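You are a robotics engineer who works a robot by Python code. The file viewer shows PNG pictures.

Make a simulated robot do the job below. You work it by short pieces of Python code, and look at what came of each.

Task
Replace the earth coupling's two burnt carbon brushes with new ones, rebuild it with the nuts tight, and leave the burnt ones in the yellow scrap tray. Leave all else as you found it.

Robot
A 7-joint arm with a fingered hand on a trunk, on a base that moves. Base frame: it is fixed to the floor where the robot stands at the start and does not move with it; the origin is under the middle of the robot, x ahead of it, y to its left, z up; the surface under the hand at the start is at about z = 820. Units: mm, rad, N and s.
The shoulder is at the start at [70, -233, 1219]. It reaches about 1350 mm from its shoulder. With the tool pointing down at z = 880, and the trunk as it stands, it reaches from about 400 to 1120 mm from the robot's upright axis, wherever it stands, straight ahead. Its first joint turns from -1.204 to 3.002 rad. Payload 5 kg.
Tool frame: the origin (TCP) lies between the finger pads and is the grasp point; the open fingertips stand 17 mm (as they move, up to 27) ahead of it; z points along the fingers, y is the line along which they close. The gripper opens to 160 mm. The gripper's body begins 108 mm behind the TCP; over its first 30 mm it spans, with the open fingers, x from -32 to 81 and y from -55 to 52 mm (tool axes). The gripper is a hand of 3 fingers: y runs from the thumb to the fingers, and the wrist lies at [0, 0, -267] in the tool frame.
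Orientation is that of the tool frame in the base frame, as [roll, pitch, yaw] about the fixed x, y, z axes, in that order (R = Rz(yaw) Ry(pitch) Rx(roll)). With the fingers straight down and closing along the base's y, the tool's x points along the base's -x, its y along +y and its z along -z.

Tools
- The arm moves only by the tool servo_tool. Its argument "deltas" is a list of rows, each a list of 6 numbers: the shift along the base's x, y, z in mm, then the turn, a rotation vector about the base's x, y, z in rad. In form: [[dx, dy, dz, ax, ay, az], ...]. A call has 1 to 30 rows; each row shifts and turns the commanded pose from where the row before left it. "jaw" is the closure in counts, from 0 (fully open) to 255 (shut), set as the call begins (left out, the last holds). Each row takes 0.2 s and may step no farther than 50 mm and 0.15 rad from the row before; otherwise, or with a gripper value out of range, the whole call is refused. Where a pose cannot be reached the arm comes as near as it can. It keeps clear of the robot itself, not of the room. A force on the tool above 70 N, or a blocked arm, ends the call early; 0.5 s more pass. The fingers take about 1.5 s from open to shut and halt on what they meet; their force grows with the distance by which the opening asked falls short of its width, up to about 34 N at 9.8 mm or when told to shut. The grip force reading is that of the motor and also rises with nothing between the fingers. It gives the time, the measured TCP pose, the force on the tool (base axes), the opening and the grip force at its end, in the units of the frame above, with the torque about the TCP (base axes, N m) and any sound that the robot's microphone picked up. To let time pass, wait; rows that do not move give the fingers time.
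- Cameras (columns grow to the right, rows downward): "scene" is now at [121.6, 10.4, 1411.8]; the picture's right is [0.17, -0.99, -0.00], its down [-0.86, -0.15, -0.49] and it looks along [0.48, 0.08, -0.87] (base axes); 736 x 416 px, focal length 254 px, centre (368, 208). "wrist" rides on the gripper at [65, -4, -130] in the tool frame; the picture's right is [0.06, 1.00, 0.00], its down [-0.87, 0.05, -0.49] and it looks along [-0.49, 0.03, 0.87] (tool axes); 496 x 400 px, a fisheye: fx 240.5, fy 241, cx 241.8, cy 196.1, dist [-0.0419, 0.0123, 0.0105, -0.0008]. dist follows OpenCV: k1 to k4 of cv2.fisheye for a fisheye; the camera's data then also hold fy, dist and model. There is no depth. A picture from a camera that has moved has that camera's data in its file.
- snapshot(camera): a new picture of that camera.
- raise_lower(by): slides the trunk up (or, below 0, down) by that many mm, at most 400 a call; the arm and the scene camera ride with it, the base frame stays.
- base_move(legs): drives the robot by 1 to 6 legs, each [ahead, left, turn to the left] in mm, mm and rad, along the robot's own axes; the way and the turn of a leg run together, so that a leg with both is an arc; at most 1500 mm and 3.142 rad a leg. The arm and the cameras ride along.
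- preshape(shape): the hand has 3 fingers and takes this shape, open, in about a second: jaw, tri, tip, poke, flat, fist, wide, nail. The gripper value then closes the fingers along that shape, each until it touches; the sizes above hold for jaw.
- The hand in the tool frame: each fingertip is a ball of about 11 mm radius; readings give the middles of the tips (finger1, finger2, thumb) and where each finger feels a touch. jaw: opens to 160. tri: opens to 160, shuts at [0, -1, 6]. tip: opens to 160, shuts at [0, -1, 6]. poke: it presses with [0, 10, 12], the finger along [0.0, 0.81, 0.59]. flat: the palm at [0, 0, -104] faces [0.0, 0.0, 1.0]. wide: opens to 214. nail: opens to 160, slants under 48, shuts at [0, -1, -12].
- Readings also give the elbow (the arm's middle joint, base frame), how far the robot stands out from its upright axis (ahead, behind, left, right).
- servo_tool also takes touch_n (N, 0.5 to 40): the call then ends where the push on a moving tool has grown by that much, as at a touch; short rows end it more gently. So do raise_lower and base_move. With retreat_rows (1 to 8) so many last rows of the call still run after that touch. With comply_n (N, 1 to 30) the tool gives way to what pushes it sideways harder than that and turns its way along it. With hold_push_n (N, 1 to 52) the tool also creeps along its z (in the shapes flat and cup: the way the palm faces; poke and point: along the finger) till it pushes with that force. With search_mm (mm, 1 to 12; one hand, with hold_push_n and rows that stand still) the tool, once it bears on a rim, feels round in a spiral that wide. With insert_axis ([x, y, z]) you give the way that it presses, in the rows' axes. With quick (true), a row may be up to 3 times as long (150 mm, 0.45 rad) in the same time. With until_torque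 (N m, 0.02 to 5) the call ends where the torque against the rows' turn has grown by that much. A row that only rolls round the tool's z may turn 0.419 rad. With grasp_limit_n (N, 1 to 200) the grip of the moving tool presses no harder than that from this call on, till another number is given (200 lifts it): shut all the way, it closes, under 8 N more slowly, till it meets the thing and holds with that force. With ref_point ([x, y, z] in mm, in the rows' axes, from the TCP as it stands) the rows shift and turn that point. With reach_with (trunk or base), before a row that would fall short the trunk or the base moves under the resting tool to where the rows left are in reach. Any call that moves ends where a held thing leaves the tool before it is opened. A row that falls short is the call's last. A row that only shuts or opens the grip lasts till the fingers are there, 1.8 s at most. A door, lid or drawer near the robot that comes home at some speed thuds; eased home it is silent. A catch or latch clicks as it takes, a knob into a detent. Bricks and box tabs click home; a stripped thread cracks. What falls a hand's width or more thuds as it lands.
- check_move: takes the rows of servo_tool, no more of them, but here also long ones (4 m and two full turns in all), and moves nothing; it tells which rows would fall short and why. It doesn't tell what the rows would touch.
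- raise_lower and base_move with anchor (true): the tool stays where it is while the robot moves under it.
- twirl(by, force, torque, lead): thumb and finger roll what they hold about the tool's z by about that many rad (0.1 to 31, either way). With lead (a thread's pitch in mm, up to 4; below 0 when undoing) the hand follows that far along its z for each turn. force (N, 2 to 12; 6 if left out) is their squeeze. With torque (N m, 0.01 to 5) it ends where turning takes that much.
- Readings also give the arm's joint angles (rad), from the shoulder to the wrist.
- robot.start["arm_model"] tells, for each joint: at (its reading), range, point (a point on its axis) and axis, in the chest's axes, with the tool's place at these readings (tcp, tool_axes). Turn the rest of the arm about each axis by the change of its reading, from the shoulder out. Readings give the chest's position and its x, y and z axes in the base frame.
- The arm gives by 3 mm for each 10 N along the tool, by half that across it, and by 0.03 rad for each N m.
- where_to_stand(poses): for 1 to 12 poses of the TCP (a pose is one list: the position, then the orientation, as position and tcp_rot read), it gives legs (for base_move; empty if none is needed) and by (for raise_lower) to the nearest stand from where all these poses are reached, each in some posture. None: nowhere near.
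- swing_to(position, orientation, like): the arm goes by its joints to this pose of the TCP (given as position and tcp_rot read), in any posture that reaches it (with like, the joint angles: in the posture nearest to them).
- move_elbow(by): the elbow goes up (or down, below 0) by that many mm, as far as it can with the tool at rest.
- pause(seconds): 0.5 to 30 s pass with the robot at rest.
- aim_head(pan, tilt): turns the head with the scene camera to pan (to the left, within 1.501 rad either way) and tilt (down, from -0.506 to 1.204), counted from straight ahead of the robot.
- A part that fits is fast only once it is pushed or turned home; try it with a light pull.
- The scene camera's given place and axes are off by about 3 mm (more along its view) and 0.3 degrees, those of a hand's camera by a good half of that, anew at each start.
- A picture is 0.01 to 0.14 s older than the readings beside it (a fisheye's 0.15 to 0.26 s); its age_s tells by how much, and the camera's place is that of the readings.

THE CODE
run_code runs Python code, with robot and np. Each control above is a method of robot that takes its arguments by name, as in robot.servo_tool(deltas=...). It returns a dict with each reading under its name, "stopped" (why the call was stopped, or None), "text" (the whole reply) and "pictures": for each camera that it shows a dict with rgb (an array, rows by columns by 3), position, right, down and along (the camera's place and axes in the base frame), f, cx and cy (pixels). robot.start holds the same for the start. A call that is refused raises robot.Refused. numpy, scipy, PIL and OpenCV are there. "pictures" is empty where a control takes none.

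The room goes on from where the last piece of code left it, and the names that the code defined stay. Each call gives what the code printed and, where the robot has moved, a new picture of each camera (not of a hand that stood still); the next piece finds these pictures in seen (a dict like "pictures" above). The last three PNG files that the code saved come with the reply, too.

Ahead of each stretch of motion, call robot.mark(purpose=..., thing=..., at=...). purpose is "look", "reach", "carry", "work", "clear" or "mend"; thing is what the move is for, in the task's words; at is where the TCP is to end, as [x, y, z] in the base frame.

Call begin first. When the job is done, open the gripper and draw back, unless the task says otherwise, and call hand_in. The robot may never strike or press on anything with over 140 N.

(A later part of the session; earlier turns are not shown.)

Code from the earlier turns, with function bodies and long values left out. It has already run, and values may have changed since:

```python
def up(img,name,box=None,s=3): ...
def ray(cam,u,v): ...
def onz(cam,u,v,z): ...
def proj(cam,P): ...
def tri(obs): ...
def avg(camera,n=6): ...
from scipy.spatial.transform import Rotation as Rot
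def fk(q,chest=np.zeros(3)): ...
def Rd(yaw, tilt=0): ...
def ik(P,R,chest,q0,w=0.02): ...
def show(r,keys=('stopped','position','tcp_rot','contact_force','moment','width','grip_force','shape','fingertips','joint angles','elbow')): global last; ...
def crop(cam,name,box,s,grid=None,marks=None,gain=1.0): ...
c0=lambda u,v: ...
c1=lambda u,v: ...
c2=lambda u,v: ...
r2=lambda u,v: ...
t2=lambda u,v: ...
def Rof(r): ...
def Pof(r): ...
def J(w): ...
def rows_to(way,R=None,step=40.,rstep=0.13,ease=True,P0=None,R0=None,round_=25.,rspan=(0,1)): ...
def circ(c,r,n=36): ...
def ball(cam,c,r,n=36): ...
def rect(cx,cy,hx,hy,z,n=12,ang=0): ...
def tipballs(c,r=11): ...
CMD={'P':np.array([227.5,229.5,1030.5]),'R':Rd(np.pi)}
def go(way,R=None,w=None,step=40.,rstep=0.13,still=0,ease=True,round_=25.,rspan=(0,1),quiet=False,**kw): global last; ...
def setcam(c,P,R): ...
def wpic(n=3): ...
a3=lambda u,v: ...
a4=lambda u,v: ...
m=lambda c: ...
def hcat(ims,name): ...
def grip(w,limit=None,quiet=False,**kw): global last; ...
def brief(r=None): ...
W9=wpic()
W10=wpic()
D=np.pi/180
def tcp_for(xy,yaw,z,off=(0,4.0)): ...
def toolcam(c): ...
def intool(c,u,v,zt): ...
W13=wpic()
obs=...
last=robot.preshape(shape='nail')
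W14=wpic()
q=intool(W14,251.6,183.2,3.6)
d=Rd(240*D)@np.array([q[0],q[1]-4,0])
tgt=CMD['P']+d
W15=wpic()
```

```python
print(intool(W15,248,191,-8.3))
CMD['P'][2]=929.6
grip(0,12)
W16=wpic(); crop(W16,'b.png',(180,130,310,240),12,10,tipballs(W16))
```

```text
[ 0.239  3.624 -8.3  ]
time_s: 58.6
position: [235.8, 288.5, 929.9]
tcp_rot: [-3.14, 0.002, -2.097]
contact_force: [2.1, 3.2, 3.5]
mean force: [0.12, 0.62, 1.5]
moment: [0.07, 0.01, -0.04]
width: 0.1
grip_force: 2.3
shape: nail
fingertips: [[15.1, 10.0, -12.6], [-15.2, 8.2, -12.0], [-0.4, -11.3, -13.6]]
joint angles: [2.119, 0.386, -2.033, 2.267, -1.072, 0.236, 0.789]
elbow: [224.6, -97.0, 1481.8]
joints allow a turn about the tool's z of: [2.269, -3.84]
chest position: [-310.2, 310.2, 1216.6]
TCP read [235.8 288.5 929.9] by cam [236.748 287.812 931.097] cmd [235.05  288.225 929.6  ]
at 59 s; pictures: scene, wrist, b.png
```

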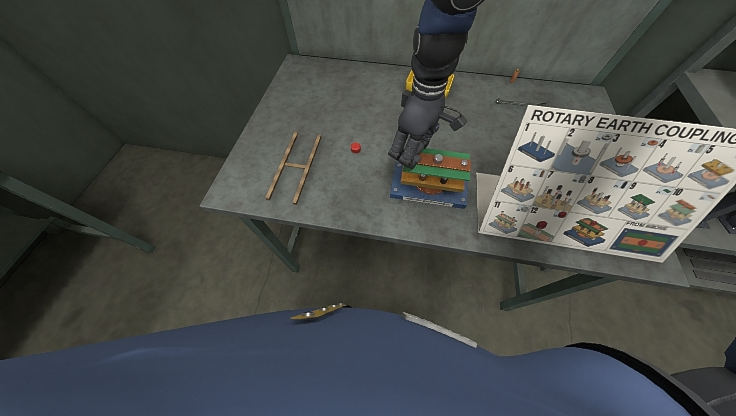

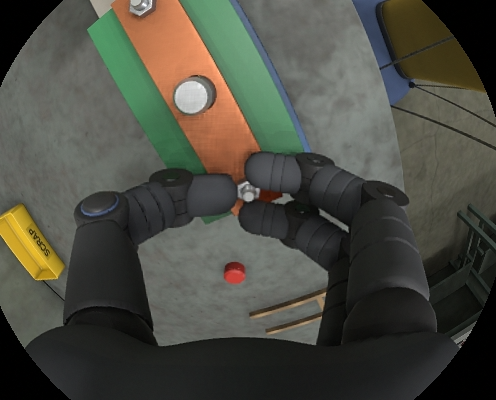

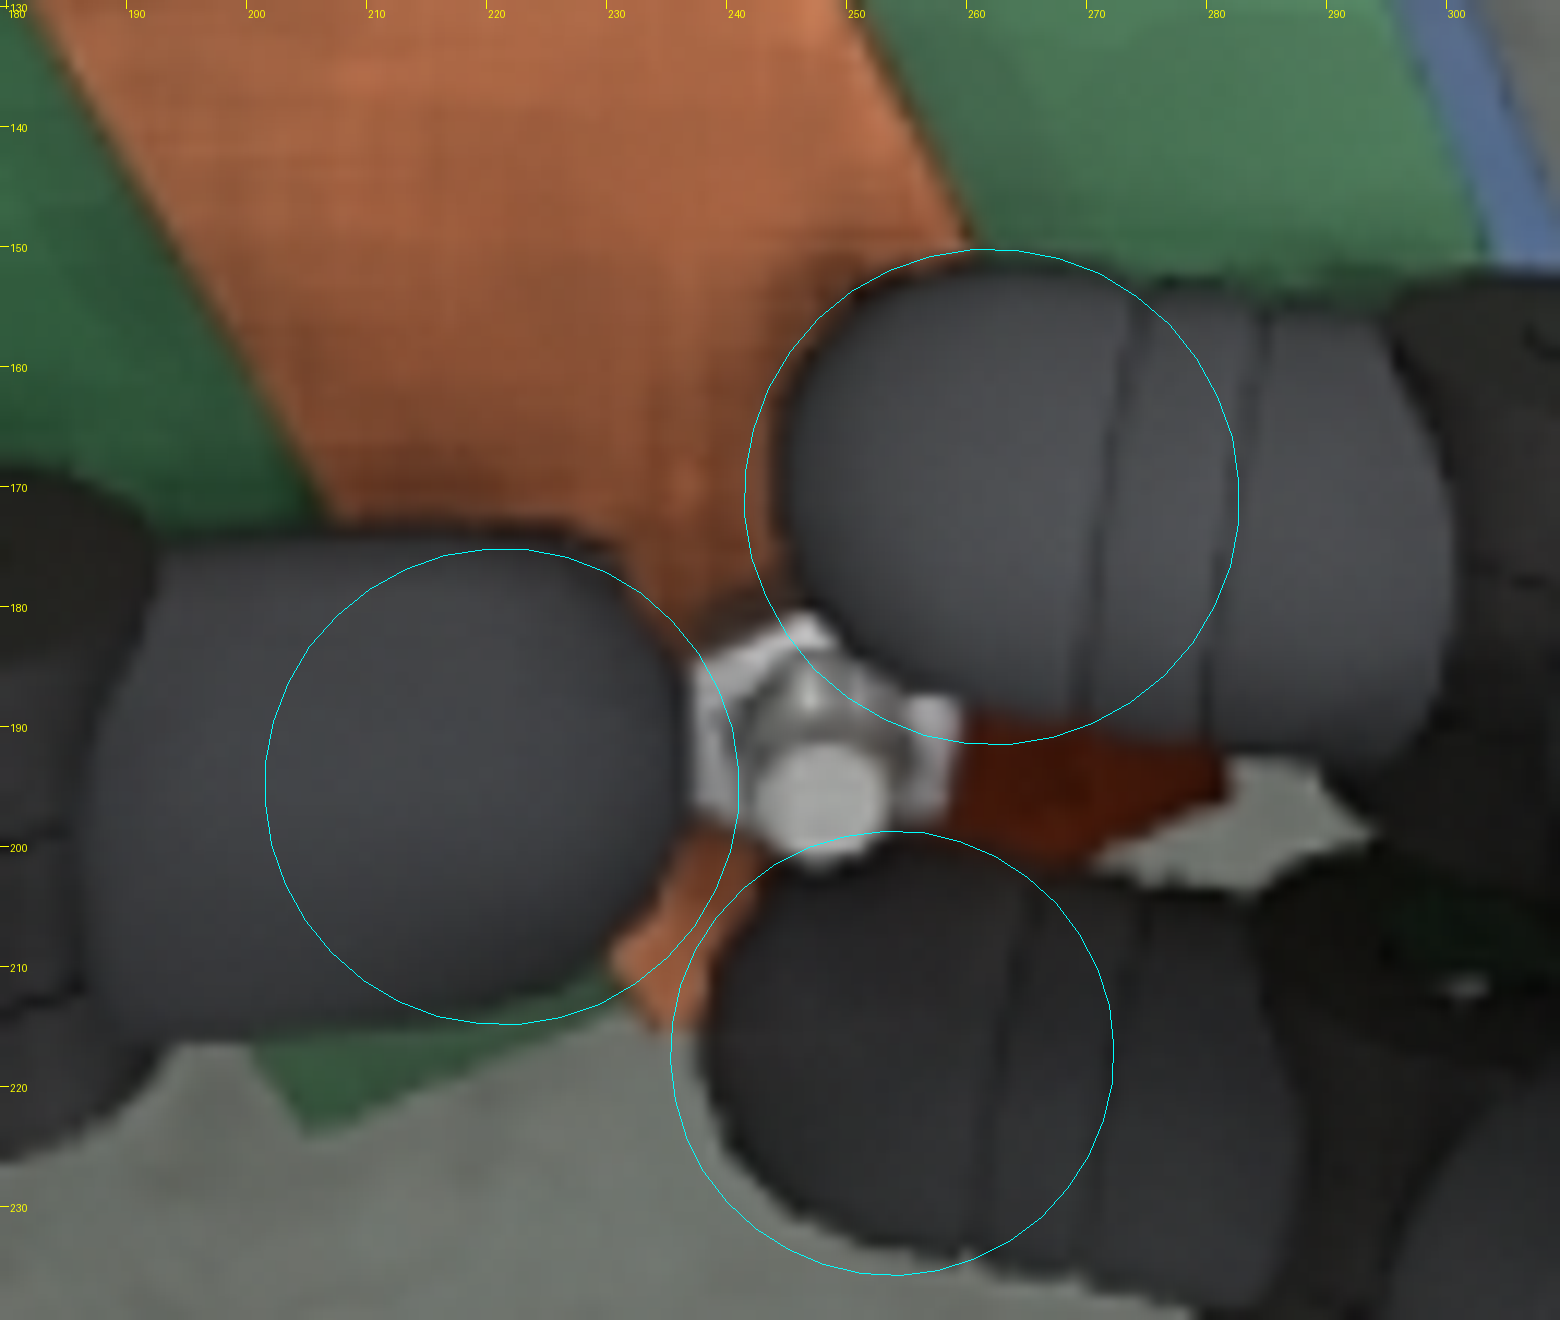

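```python
last=robot.pause(seconds=0.8); show(last)
W16=wpic(); crop(W16,'b.png',(180,130,310,240),12,10,tipballs(W16))
```

```text
time_s: 59.4
position: [237.0, 288.2, 930.3]
tcp_rot: [-3.14, 0.002, -2.097]
contact_force: [5.7, -0.9, 0.6]
mean force: [3.98, 0.96, 1.65]
moment: [0.01, 0.04, 0.02]
width: 0.1
grip_force: 12.0
shape: nail
fingertips: [[14.5, 4.4, -14.6], [-15.2, 2.3, -13.6], [-0.1, -9.1, -14.0]]
touch: [-, [-8.3, 1.4, -10.0], [0.2, -0.3, -6.5]]
joint angles: [2.119, 0.386, -2.033, 2.269, -1.073, 0.236, 0.789]
elbow: [225.2, -93.0, 1479.8]
chest position: [-309.5, 309.7, 1218.0]
TCP read [237.  288.2 930.3] by cam [237.27  287.289 928.869] cmd [235.05  288.225 929.6  ]
at 59 s; pictures: scene, wrist, b.png
```

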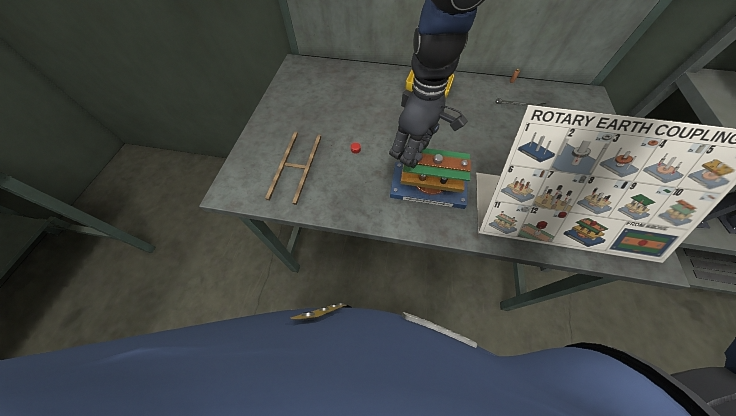

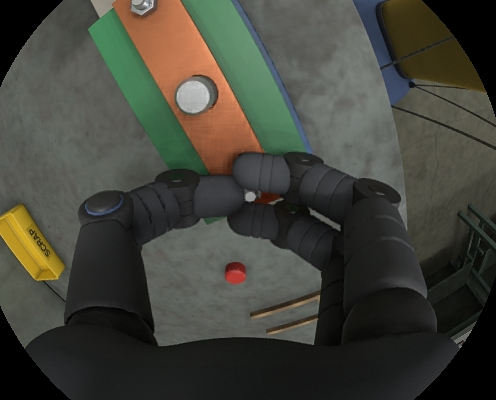

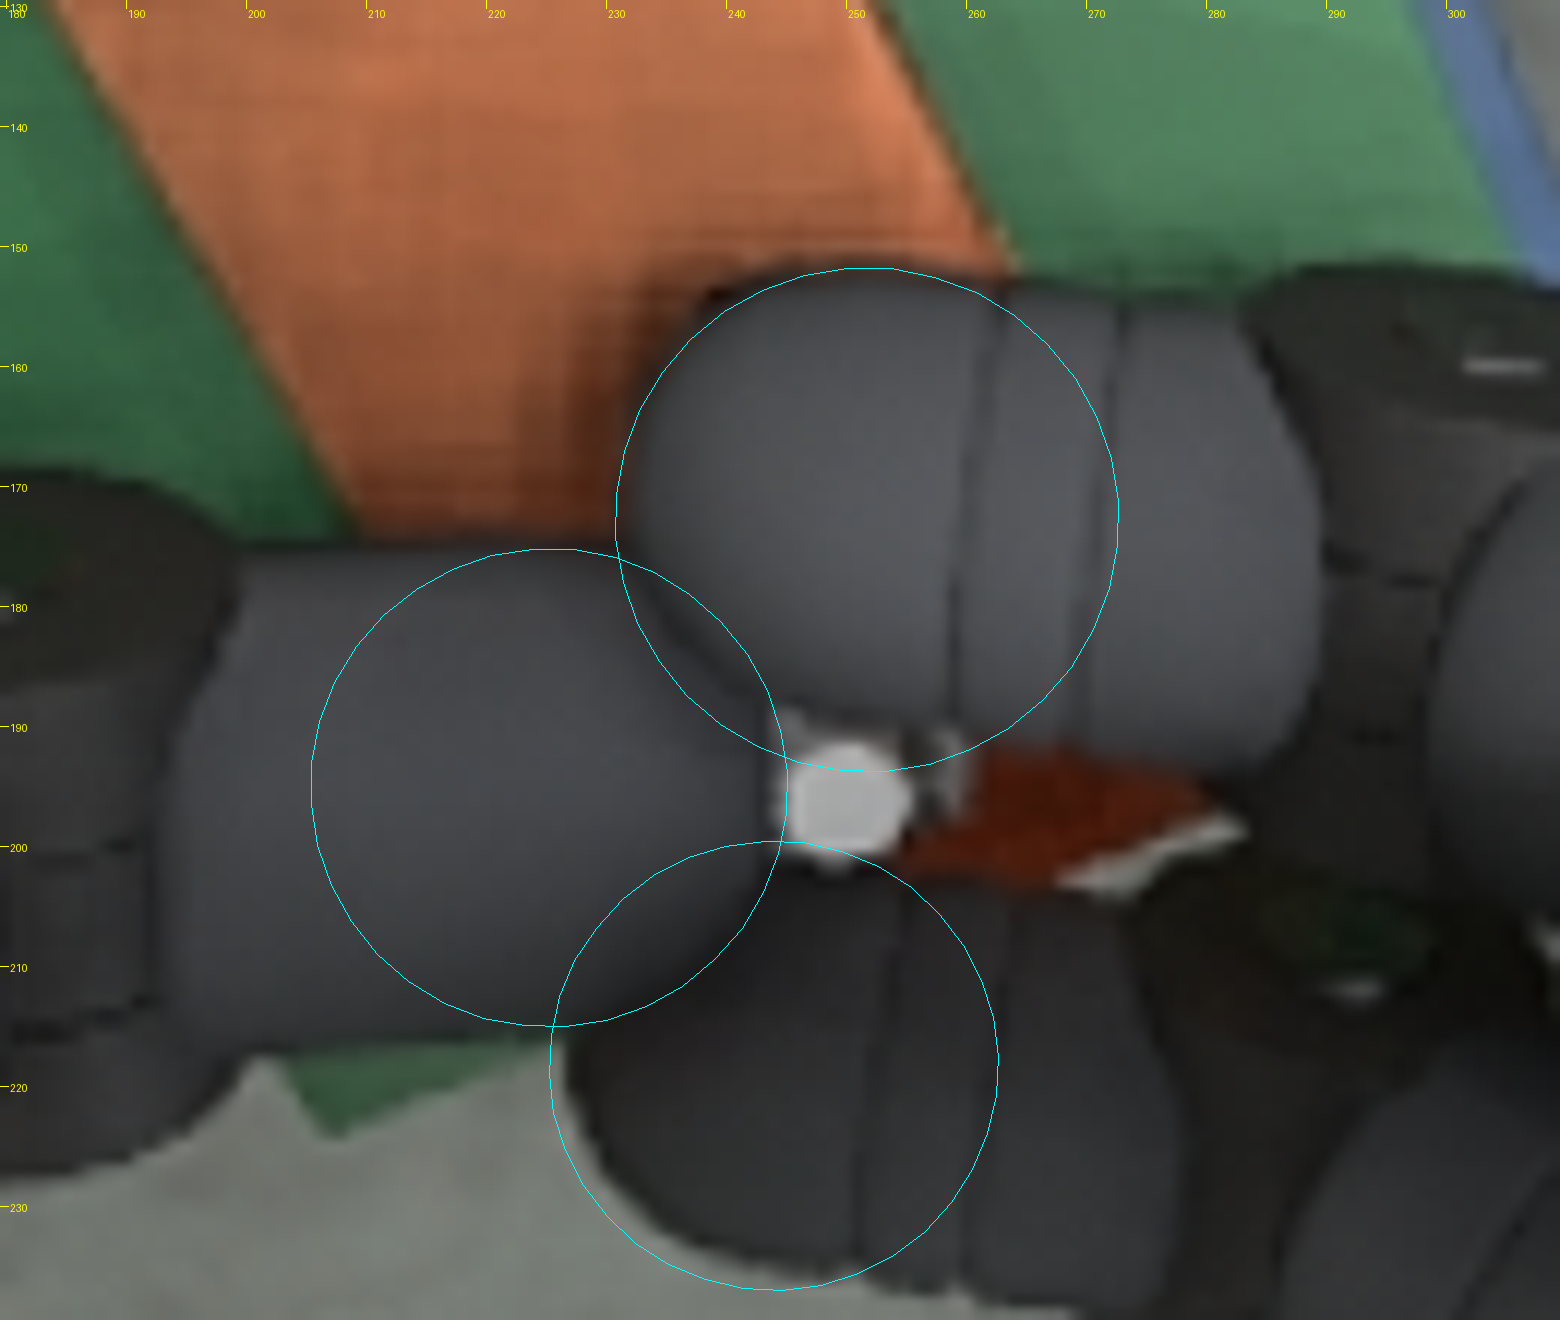

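```python
def yaw_now(): return np.arctan2(CMD['R'][1,0],CMD['R'][0,0])
def turn(ang,off,dz=0.,rstep=0.13,w=None,still=0,quiet=True,**kw):
    """turn the hand about the upright axis through the tool point off"""
    global last
    n=int(np.ceil(abs(ang)/rstep-1e-9)); rows=[]; P=CMD['P'].copy(); R=CMD['R'].copy(); o=np.array([off[0],off[1],0.]); A=P+R@o
    st=[]
    for i in range(1,n+1):
        Ri=Rot.from_rotvec([0,0,ang*i/n]).as_matrix()@R; Pi=A-Ri@o+[0,0,dz*i/n]
        rows.append([float(x) for x in np.r_[Pi-P,0,0,ang/n]]); P=Pi; st.append((Pi,Ri))
    rows+=[[0.]*6]*still
    if w is not None: kw['jaw']=J(w)
    r=robot.servo_tool(deltas=rows,**kw); last=r
    if r['stopped']:
        y=np.arctan2(Rof(r)[1,0],Rof(r)[0,0]); a=(y-yaw_now()-ang/2+np.pi)%(2*np.pi)-np.pi+ang/2
        Ri=Rot.from_rotvec([0,0,a]).as_matrix()@R; CMD['R']=Ri; CMD['P']=A-Ri@o+[0,0,dz*a/ang]
    else: CMD['P'],CMD['R']=st[-1]
    if not quiet: brief()
    return r
robot.mark(purpose="work",thing="left nut (undo)",at=list(CMD['P']))
for k in range(3):
    turn(10*D,(0,3.8),rstep=0.09,still=2,quiet=False)
W17=wpic(); crop(W17,'b.png',(180,130,310,240),12,10)
```

```text
t 60.3 P [237.3, 288.6, 930.6] rot [-3.139, 0.0, -1.92] F [7.4, -3.7, 4.0] M [0.05, 0.03, -0.03] w 0.1 g 12.1 ['mean force: [7.47, -4.26, 3.47]', 'touch: [-, [-7.6, 1.8, -9.9], [-2.5, -0.6, -5.0]]']
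t 61.2 P [239.6, 288.5, 929.7] rot [3.14, 0.005, -1.747] F [8.3, -2.4, 3.8] M [0.0, 0.03, -0.04] w 0.1 g 11.9 ['mean force: [6.91, -3.41, 1.0]', 'touch: [-, -, [-2.2, -0.5, -6.3]]']
t 62.1 P [238.8, 289.5, 931.3] rot [3.141, 0.002, -1.569] F [8.4, -2.6, 3.9] M [0.06, -0.01, -0.01] w 0.1 g 11.7 ['mean force: [8.52, -2.4, 0.99]', 'touch: [-, [-7.5, 0.5, -9.0], [-1.9, -1.6, -5.9]]']
TCP read [238.8 289.5 931.3] by cam [238.663 289.289 930.196] cmd [235.559 290.125 929.6  ]
at 62 s; pictures: scene, wrist, b.png
```

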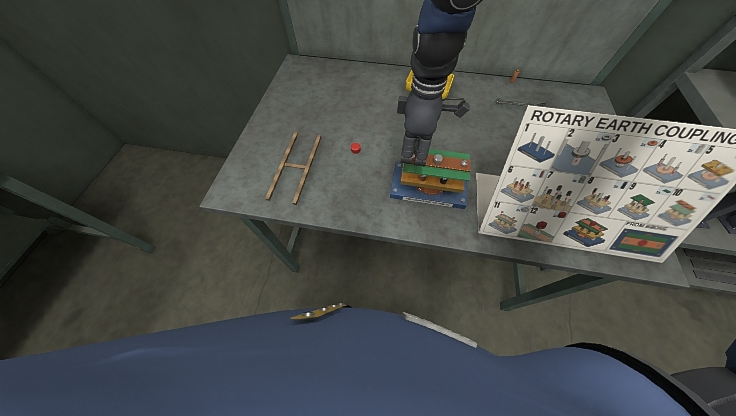

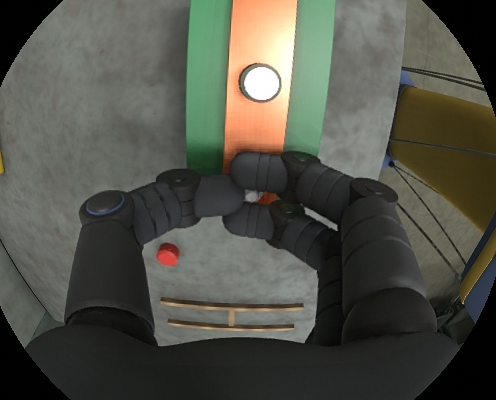

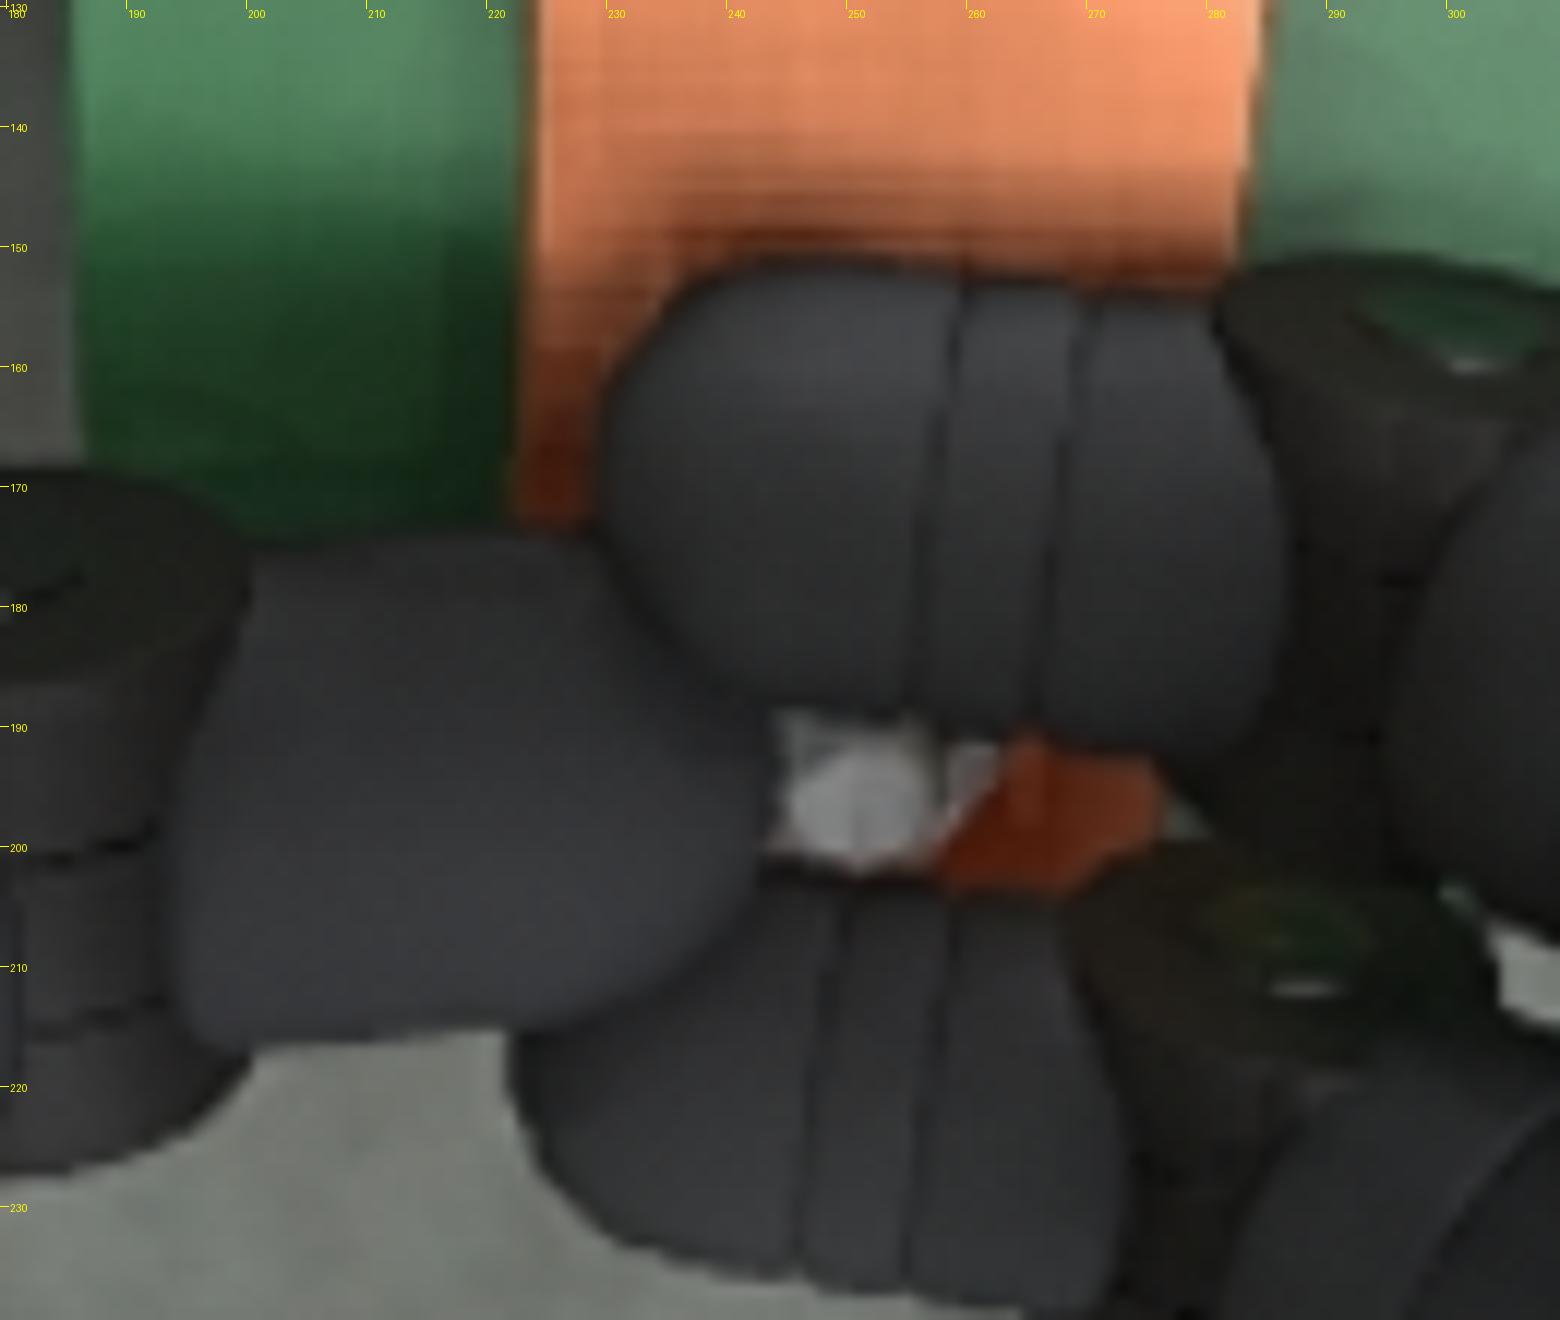

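```python
AL=np.array([231.8,289.8])
robot.mark(purpose="mend",thing="left nut (pinch between thumb and one finger)",at=list(tcp_for(AL,240*D,930,(7.5,-1.5))))
grip(20,200,quiet=True); brief()
go([tcp_for(AL,240*D,930.4,(7.5,-1.5))],Rd(240*D),rstep=0.14,quiet=True); brief(); print(last['fingertips'])
W18=wpic(); crop(W18,'b.png',(180,130,310,240),12,10,tipballs(W18)+[W18['P']+W18['R']@[7.5,-1.5,-7.5]])
```

```text
t 64.7 P [240.1, 289.2, 930.7] rot [3.141, 0.0, -1.568] F [0.7, -0.8, -0.8] M [-0.01, 0.01, 0.0] w 19.8 g 0.1 ['mean force: [0.92, 0.33, 0.24]']
t 66.3 P [236.1, 296.4, 931.6] rot [3.138, 0.002, -2.093] F [-0.6, 0.8, -0.4] M [-0.01, 0.0, -0.02] w 19.9 g 0.0 []
[[15.3, 20.4, -12.9], [-15.3, 19.9, -12.1], [-0.1, -22.2, -13.6]]
TCP read [236.1 296.4 931.6] by cam [234.647 296.701 931.051] cmd [234.251 297.045 930.4  ]
at 66 s; pictures: scene, wrist, b.png
```

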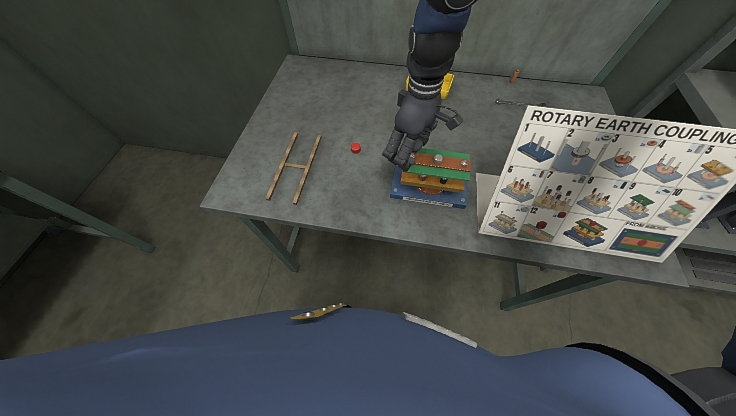

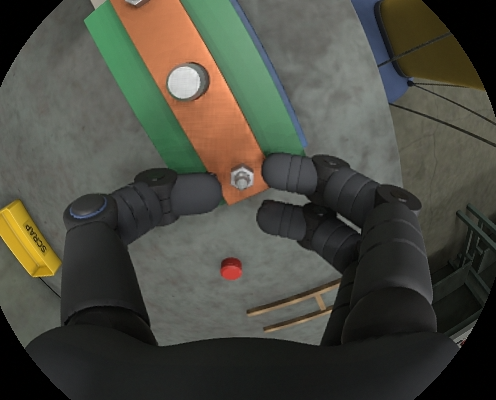

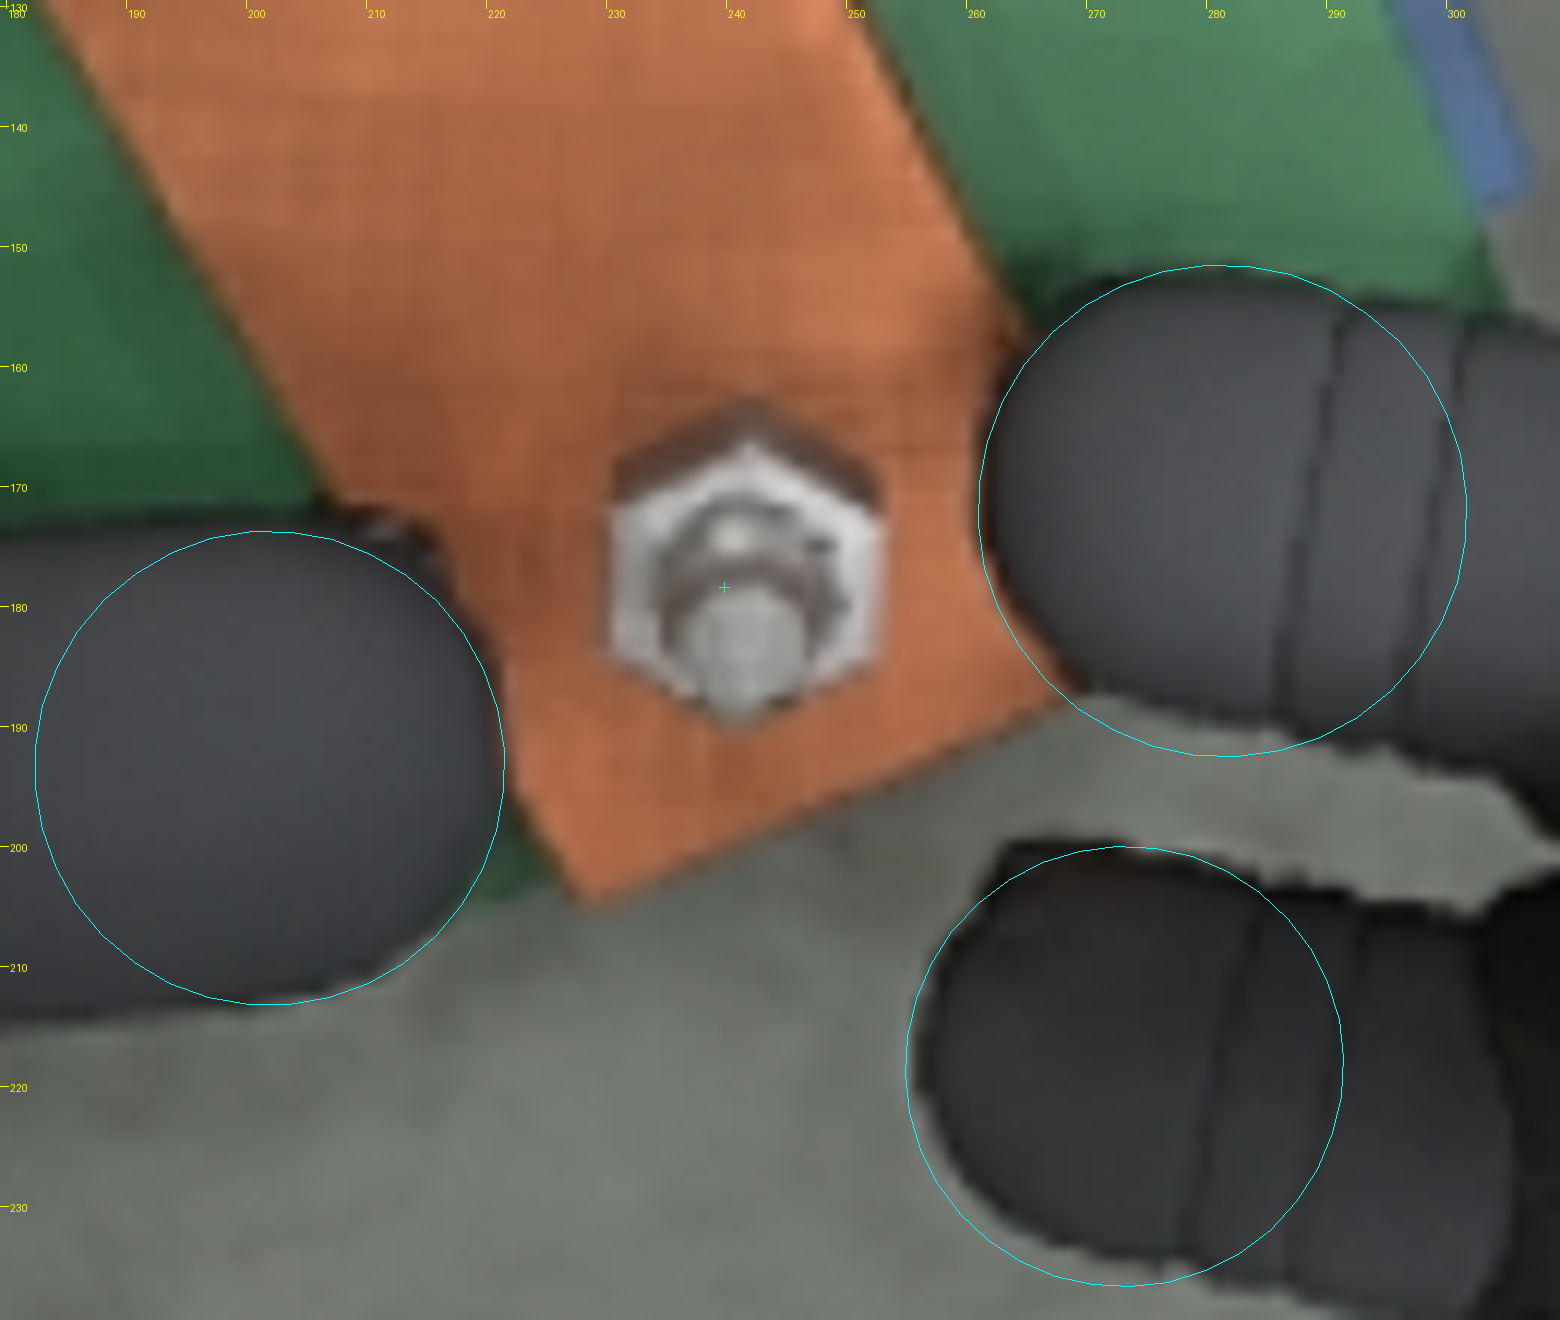

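```python
P=CMD['P'].copy(); P[2]=929.2
go([P],quiet=True); brief()
grip(0,200,quiet=True); go([],still=3); 
W19=wpic(); crop(W19,'b.png',(180,130,310,240),12,10,tipballs(W19))
```

```text
t 66.8 P [236.4, 296.1, 931.2] rot [3.139, -0.001, -2.092] F [-0.2, 0.0, 0.3] M [0.0, -0.04, 0.01] w 20.1 g 0.0 []
time_s: 68.6
position: [236.9, 295.6, 931.8]
tcp_rot: [3.141, 0.002, -2.093]
contact_force: [4.9, -4.1, 3.4]
mean force: [2.13, -1.28, 2.8]
moment: [0.01, -0.06, 0.06]
width: 0.0
grip_force: 33.6
shape: nail
fingertips: [[15.1, 12.5, -11.8], [-15.6, -0.2, -15.9], [-0.1, -11.6, -13.6]]
touch: [[10.7, 7.1, -5.0], -, [1.7, -4.5, -4.5]]
joint angles: [2.105, 0.377, -2.016, 2.258, -1.086, 0.237, 0.789]
elbow: [228.6, -89.5, 1476.1]
joints allow a turn about the tool's z of: [2.269, -3.84]
chest position: [-308.2, 309.6, 1218.5]
cmd [234.251 297.045 929.2  ] meas-cmd [ 2.649 -1.445  2.6  ]
TCP read [236.9 295.6 931.8] by cam [238.028 295.504 930.668] cmd [234.251 297.045 929.2  ]
at 69 s; pictures: scene, wrist, b.png
```

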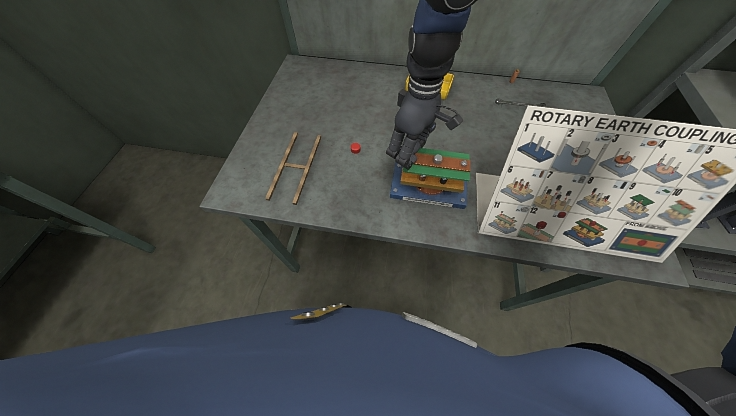

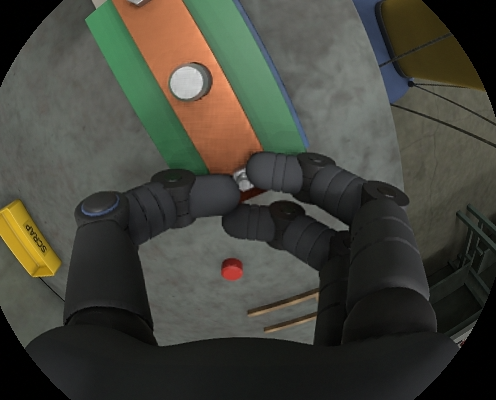

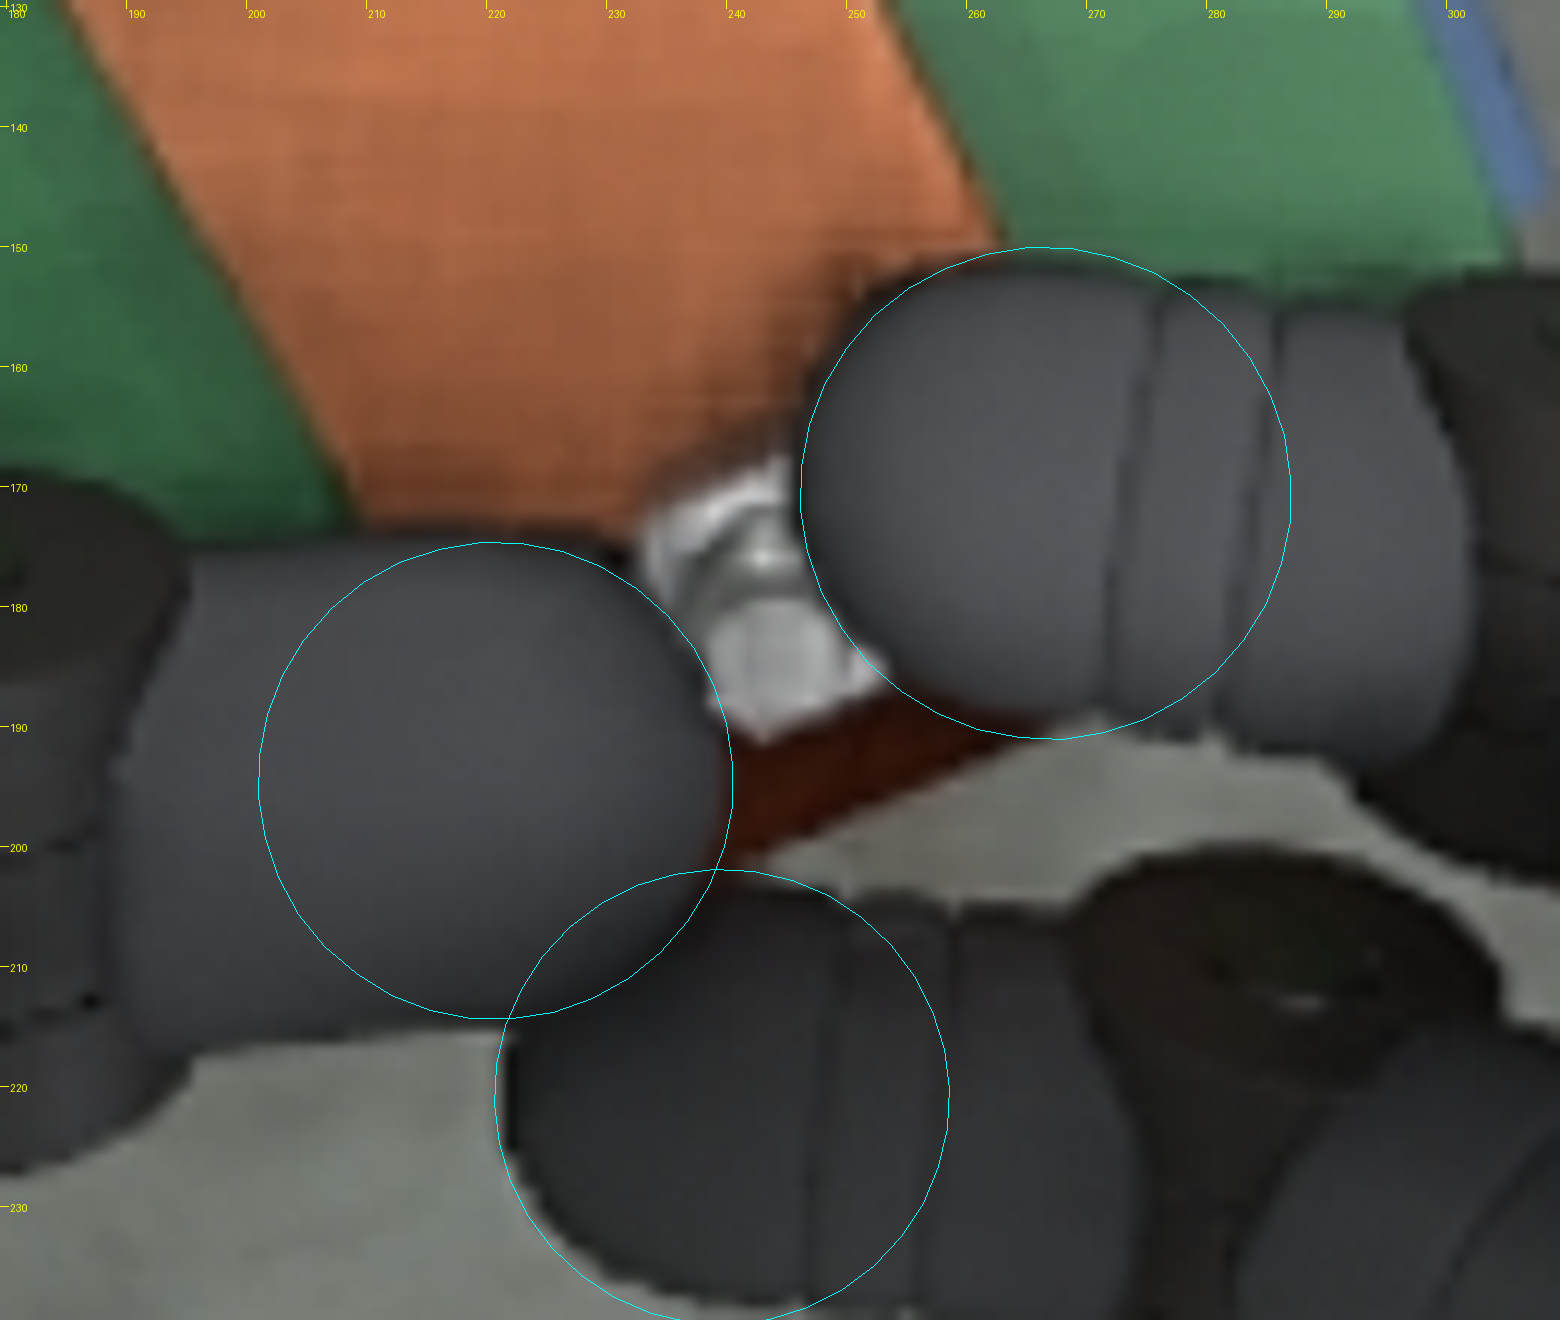

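```python
OFF=(7.5,-1.5)
def tq(off=OFF):
    r=Rof(last)@np.array([off[0],off[1],0.]); F=np.array(last['contact_force'])
    return round(last['moment'][2]-np.cross(r,F)[2]/1000,3)
robot.mark(purpose="work",thing="left nut (undo)",at=list(CMD['P']))
for k in range(4):
    turn(7.5*D,OFF,rstep=0.07,still=1,quiet=False); print('   torque',tq(),last['fingertips'])
W20=wpic(); crop(W20,'b.png',(180,130,310,240),12,10)
```

```text
t 69.4 P [237.3, 295.1, 931.1] rot [-3.14, 0.003, -1.963] F [7.4, -6.7, 3.3] M [0.03, -0.02, 0.0] w 0.0 g 33.6 ['touch: [[9.8, 6.2, -5.5], -, [0.3, -5.5, -3.6]]']
   torque -0.065 [[14.8, 11.1, -11.9], [-15.6, -0.2, -15.9], [-0.2, -11.7, -12.6]]
t 70.1 P [235.9, 295.5, 931.6] rot [-3.138, 0.002, -1.833] F [11.2, -3.8, 5.4] M [0.03, -0.04, -0.02] w 0.0 g 34.0 ['touch: [[9.7, 6.8, -5.0], -, [-0.4, -5.7, -4.1]]']
   torque -0.107 [[14.8, 11.1, -11.9], [-15.6, -0.2, -15.9], [-0.2, -11.7, -12.6]]
t 70.8 P [234.8, 295.6, 930.8] rot [-3.137, 0.0, -1.7] F [10.8, -2.9, 6.2] M [0.01, -0.07, -0.03] w 0.0 g 33.9 ['touch: [[10.1, 6.1, -5.4], -, [-0.2, -4.3, -4.0]]']
   torque -0.111 [[14.8, 11.1, -11.9], [-15.6, -0.2, -15.9], [-0.2, -11.7, -12.6]]
t 71.7 P [234.4, 296.7, 932.0] rot [-3.138, 0.002, -1.573] F [14.8, -4.3, 3.6] M [0.06, -0.01, -0.01] w 0.0 g 34.0 ['touch: [[9.6, 5.0, -4.2], -, [0.0, -6.3, -4.1]]']
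   torque -0.115 [[14.7, 9.4, -12.1], [-15.6, -0.2, -15.9], [-0.2, -11.7, -12.6]]
TCP read [234.4 296.7 932. ] by cam [233.792 294.779 931.523] cmd [230.3 297.3 929.2]
at 72 s; pictures: scene, wrist, b.png
```

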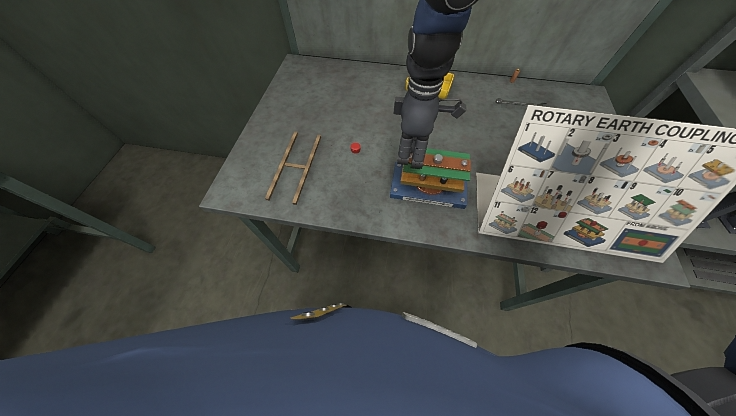

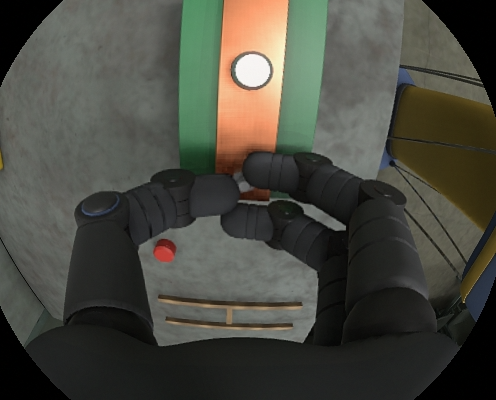

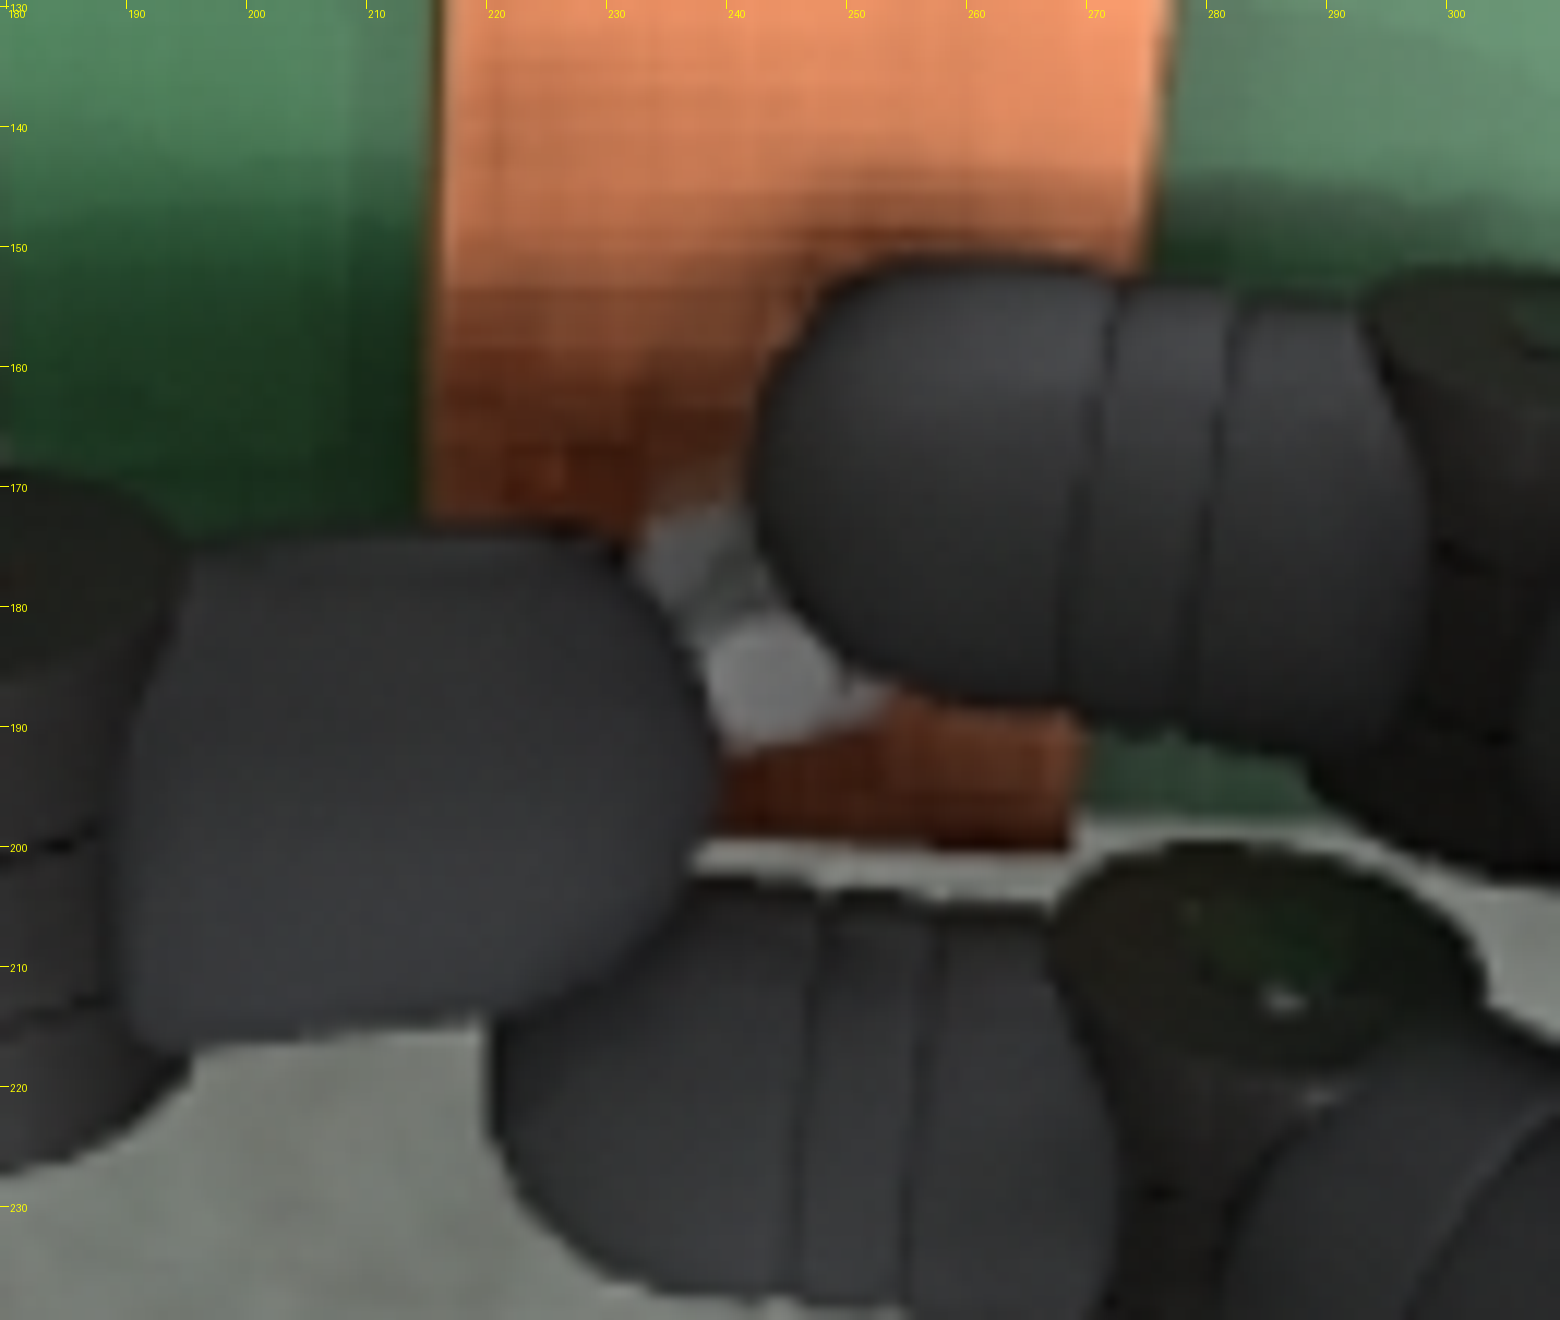

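```python
for k in range(3):
    turn(15*D,OFF,rstep=0.09,still=1,quiet=False); print('   torque',tq(),last['fingertips'])
W21=wpic(); crop(W21,'b.png',(180,130,310,240),12,10,gain=1.4)
```

```text
t 72.6 P [232.5, 296.0, 932.0] rot [-3.139, 0.001, -1.312] F [15.1, -5.3, 5.6] M [0.07, -0.03, 0.03] w 0.0 g 34.3 ['touch: [[10.3, 5.2, -5.2], -, [0.0, -6.0, -4.2]]']
   torque -0.056 [[14.7, 9.4, -12.1], [-15.6, -0.2, -15.9], [-0.2, -11.7, -12.6]]
t 73.6 P [230.9, 295.6, 931.7] rot [-3.14, 0.005, -1.048] F [16.5, -0.3, 2.3] M [0.11, 0.02, 0.04] w 0.0 g 34.0 ['touch: [[10.1, 6.2, -5.5], -, [-0.1, -5.6, -3.1]]']
   torque -0.053 [[14.7, 9.4, -12.1], [-15.7, -1.2, -16.3], [-0.2, -11.7, -12.6]]
t 74.5 P [231.5, 296.6, 932.2] rot [-3.137, 0.002, -0.788] F [13.7, 5.9, 5.4] M [0.03, 0.05, 0.09] w 0.0 g 33.6 ['touch: [[10.0, 5.1, -4.8], -, [0.4, -6.5, -4.3]]']
   torque -0.006 [[14.7, 9.4, -12.1], [-15.7, -1.2, -16.3], [-0.2, -11.7, -12.6]]
TCP read [231.5 296.6 932.2] by cam [231.231 294.875 930.493] cmd [225.436 294.043 929.2  ]
at 75 s; pictures: scene, wrist, b.png
```

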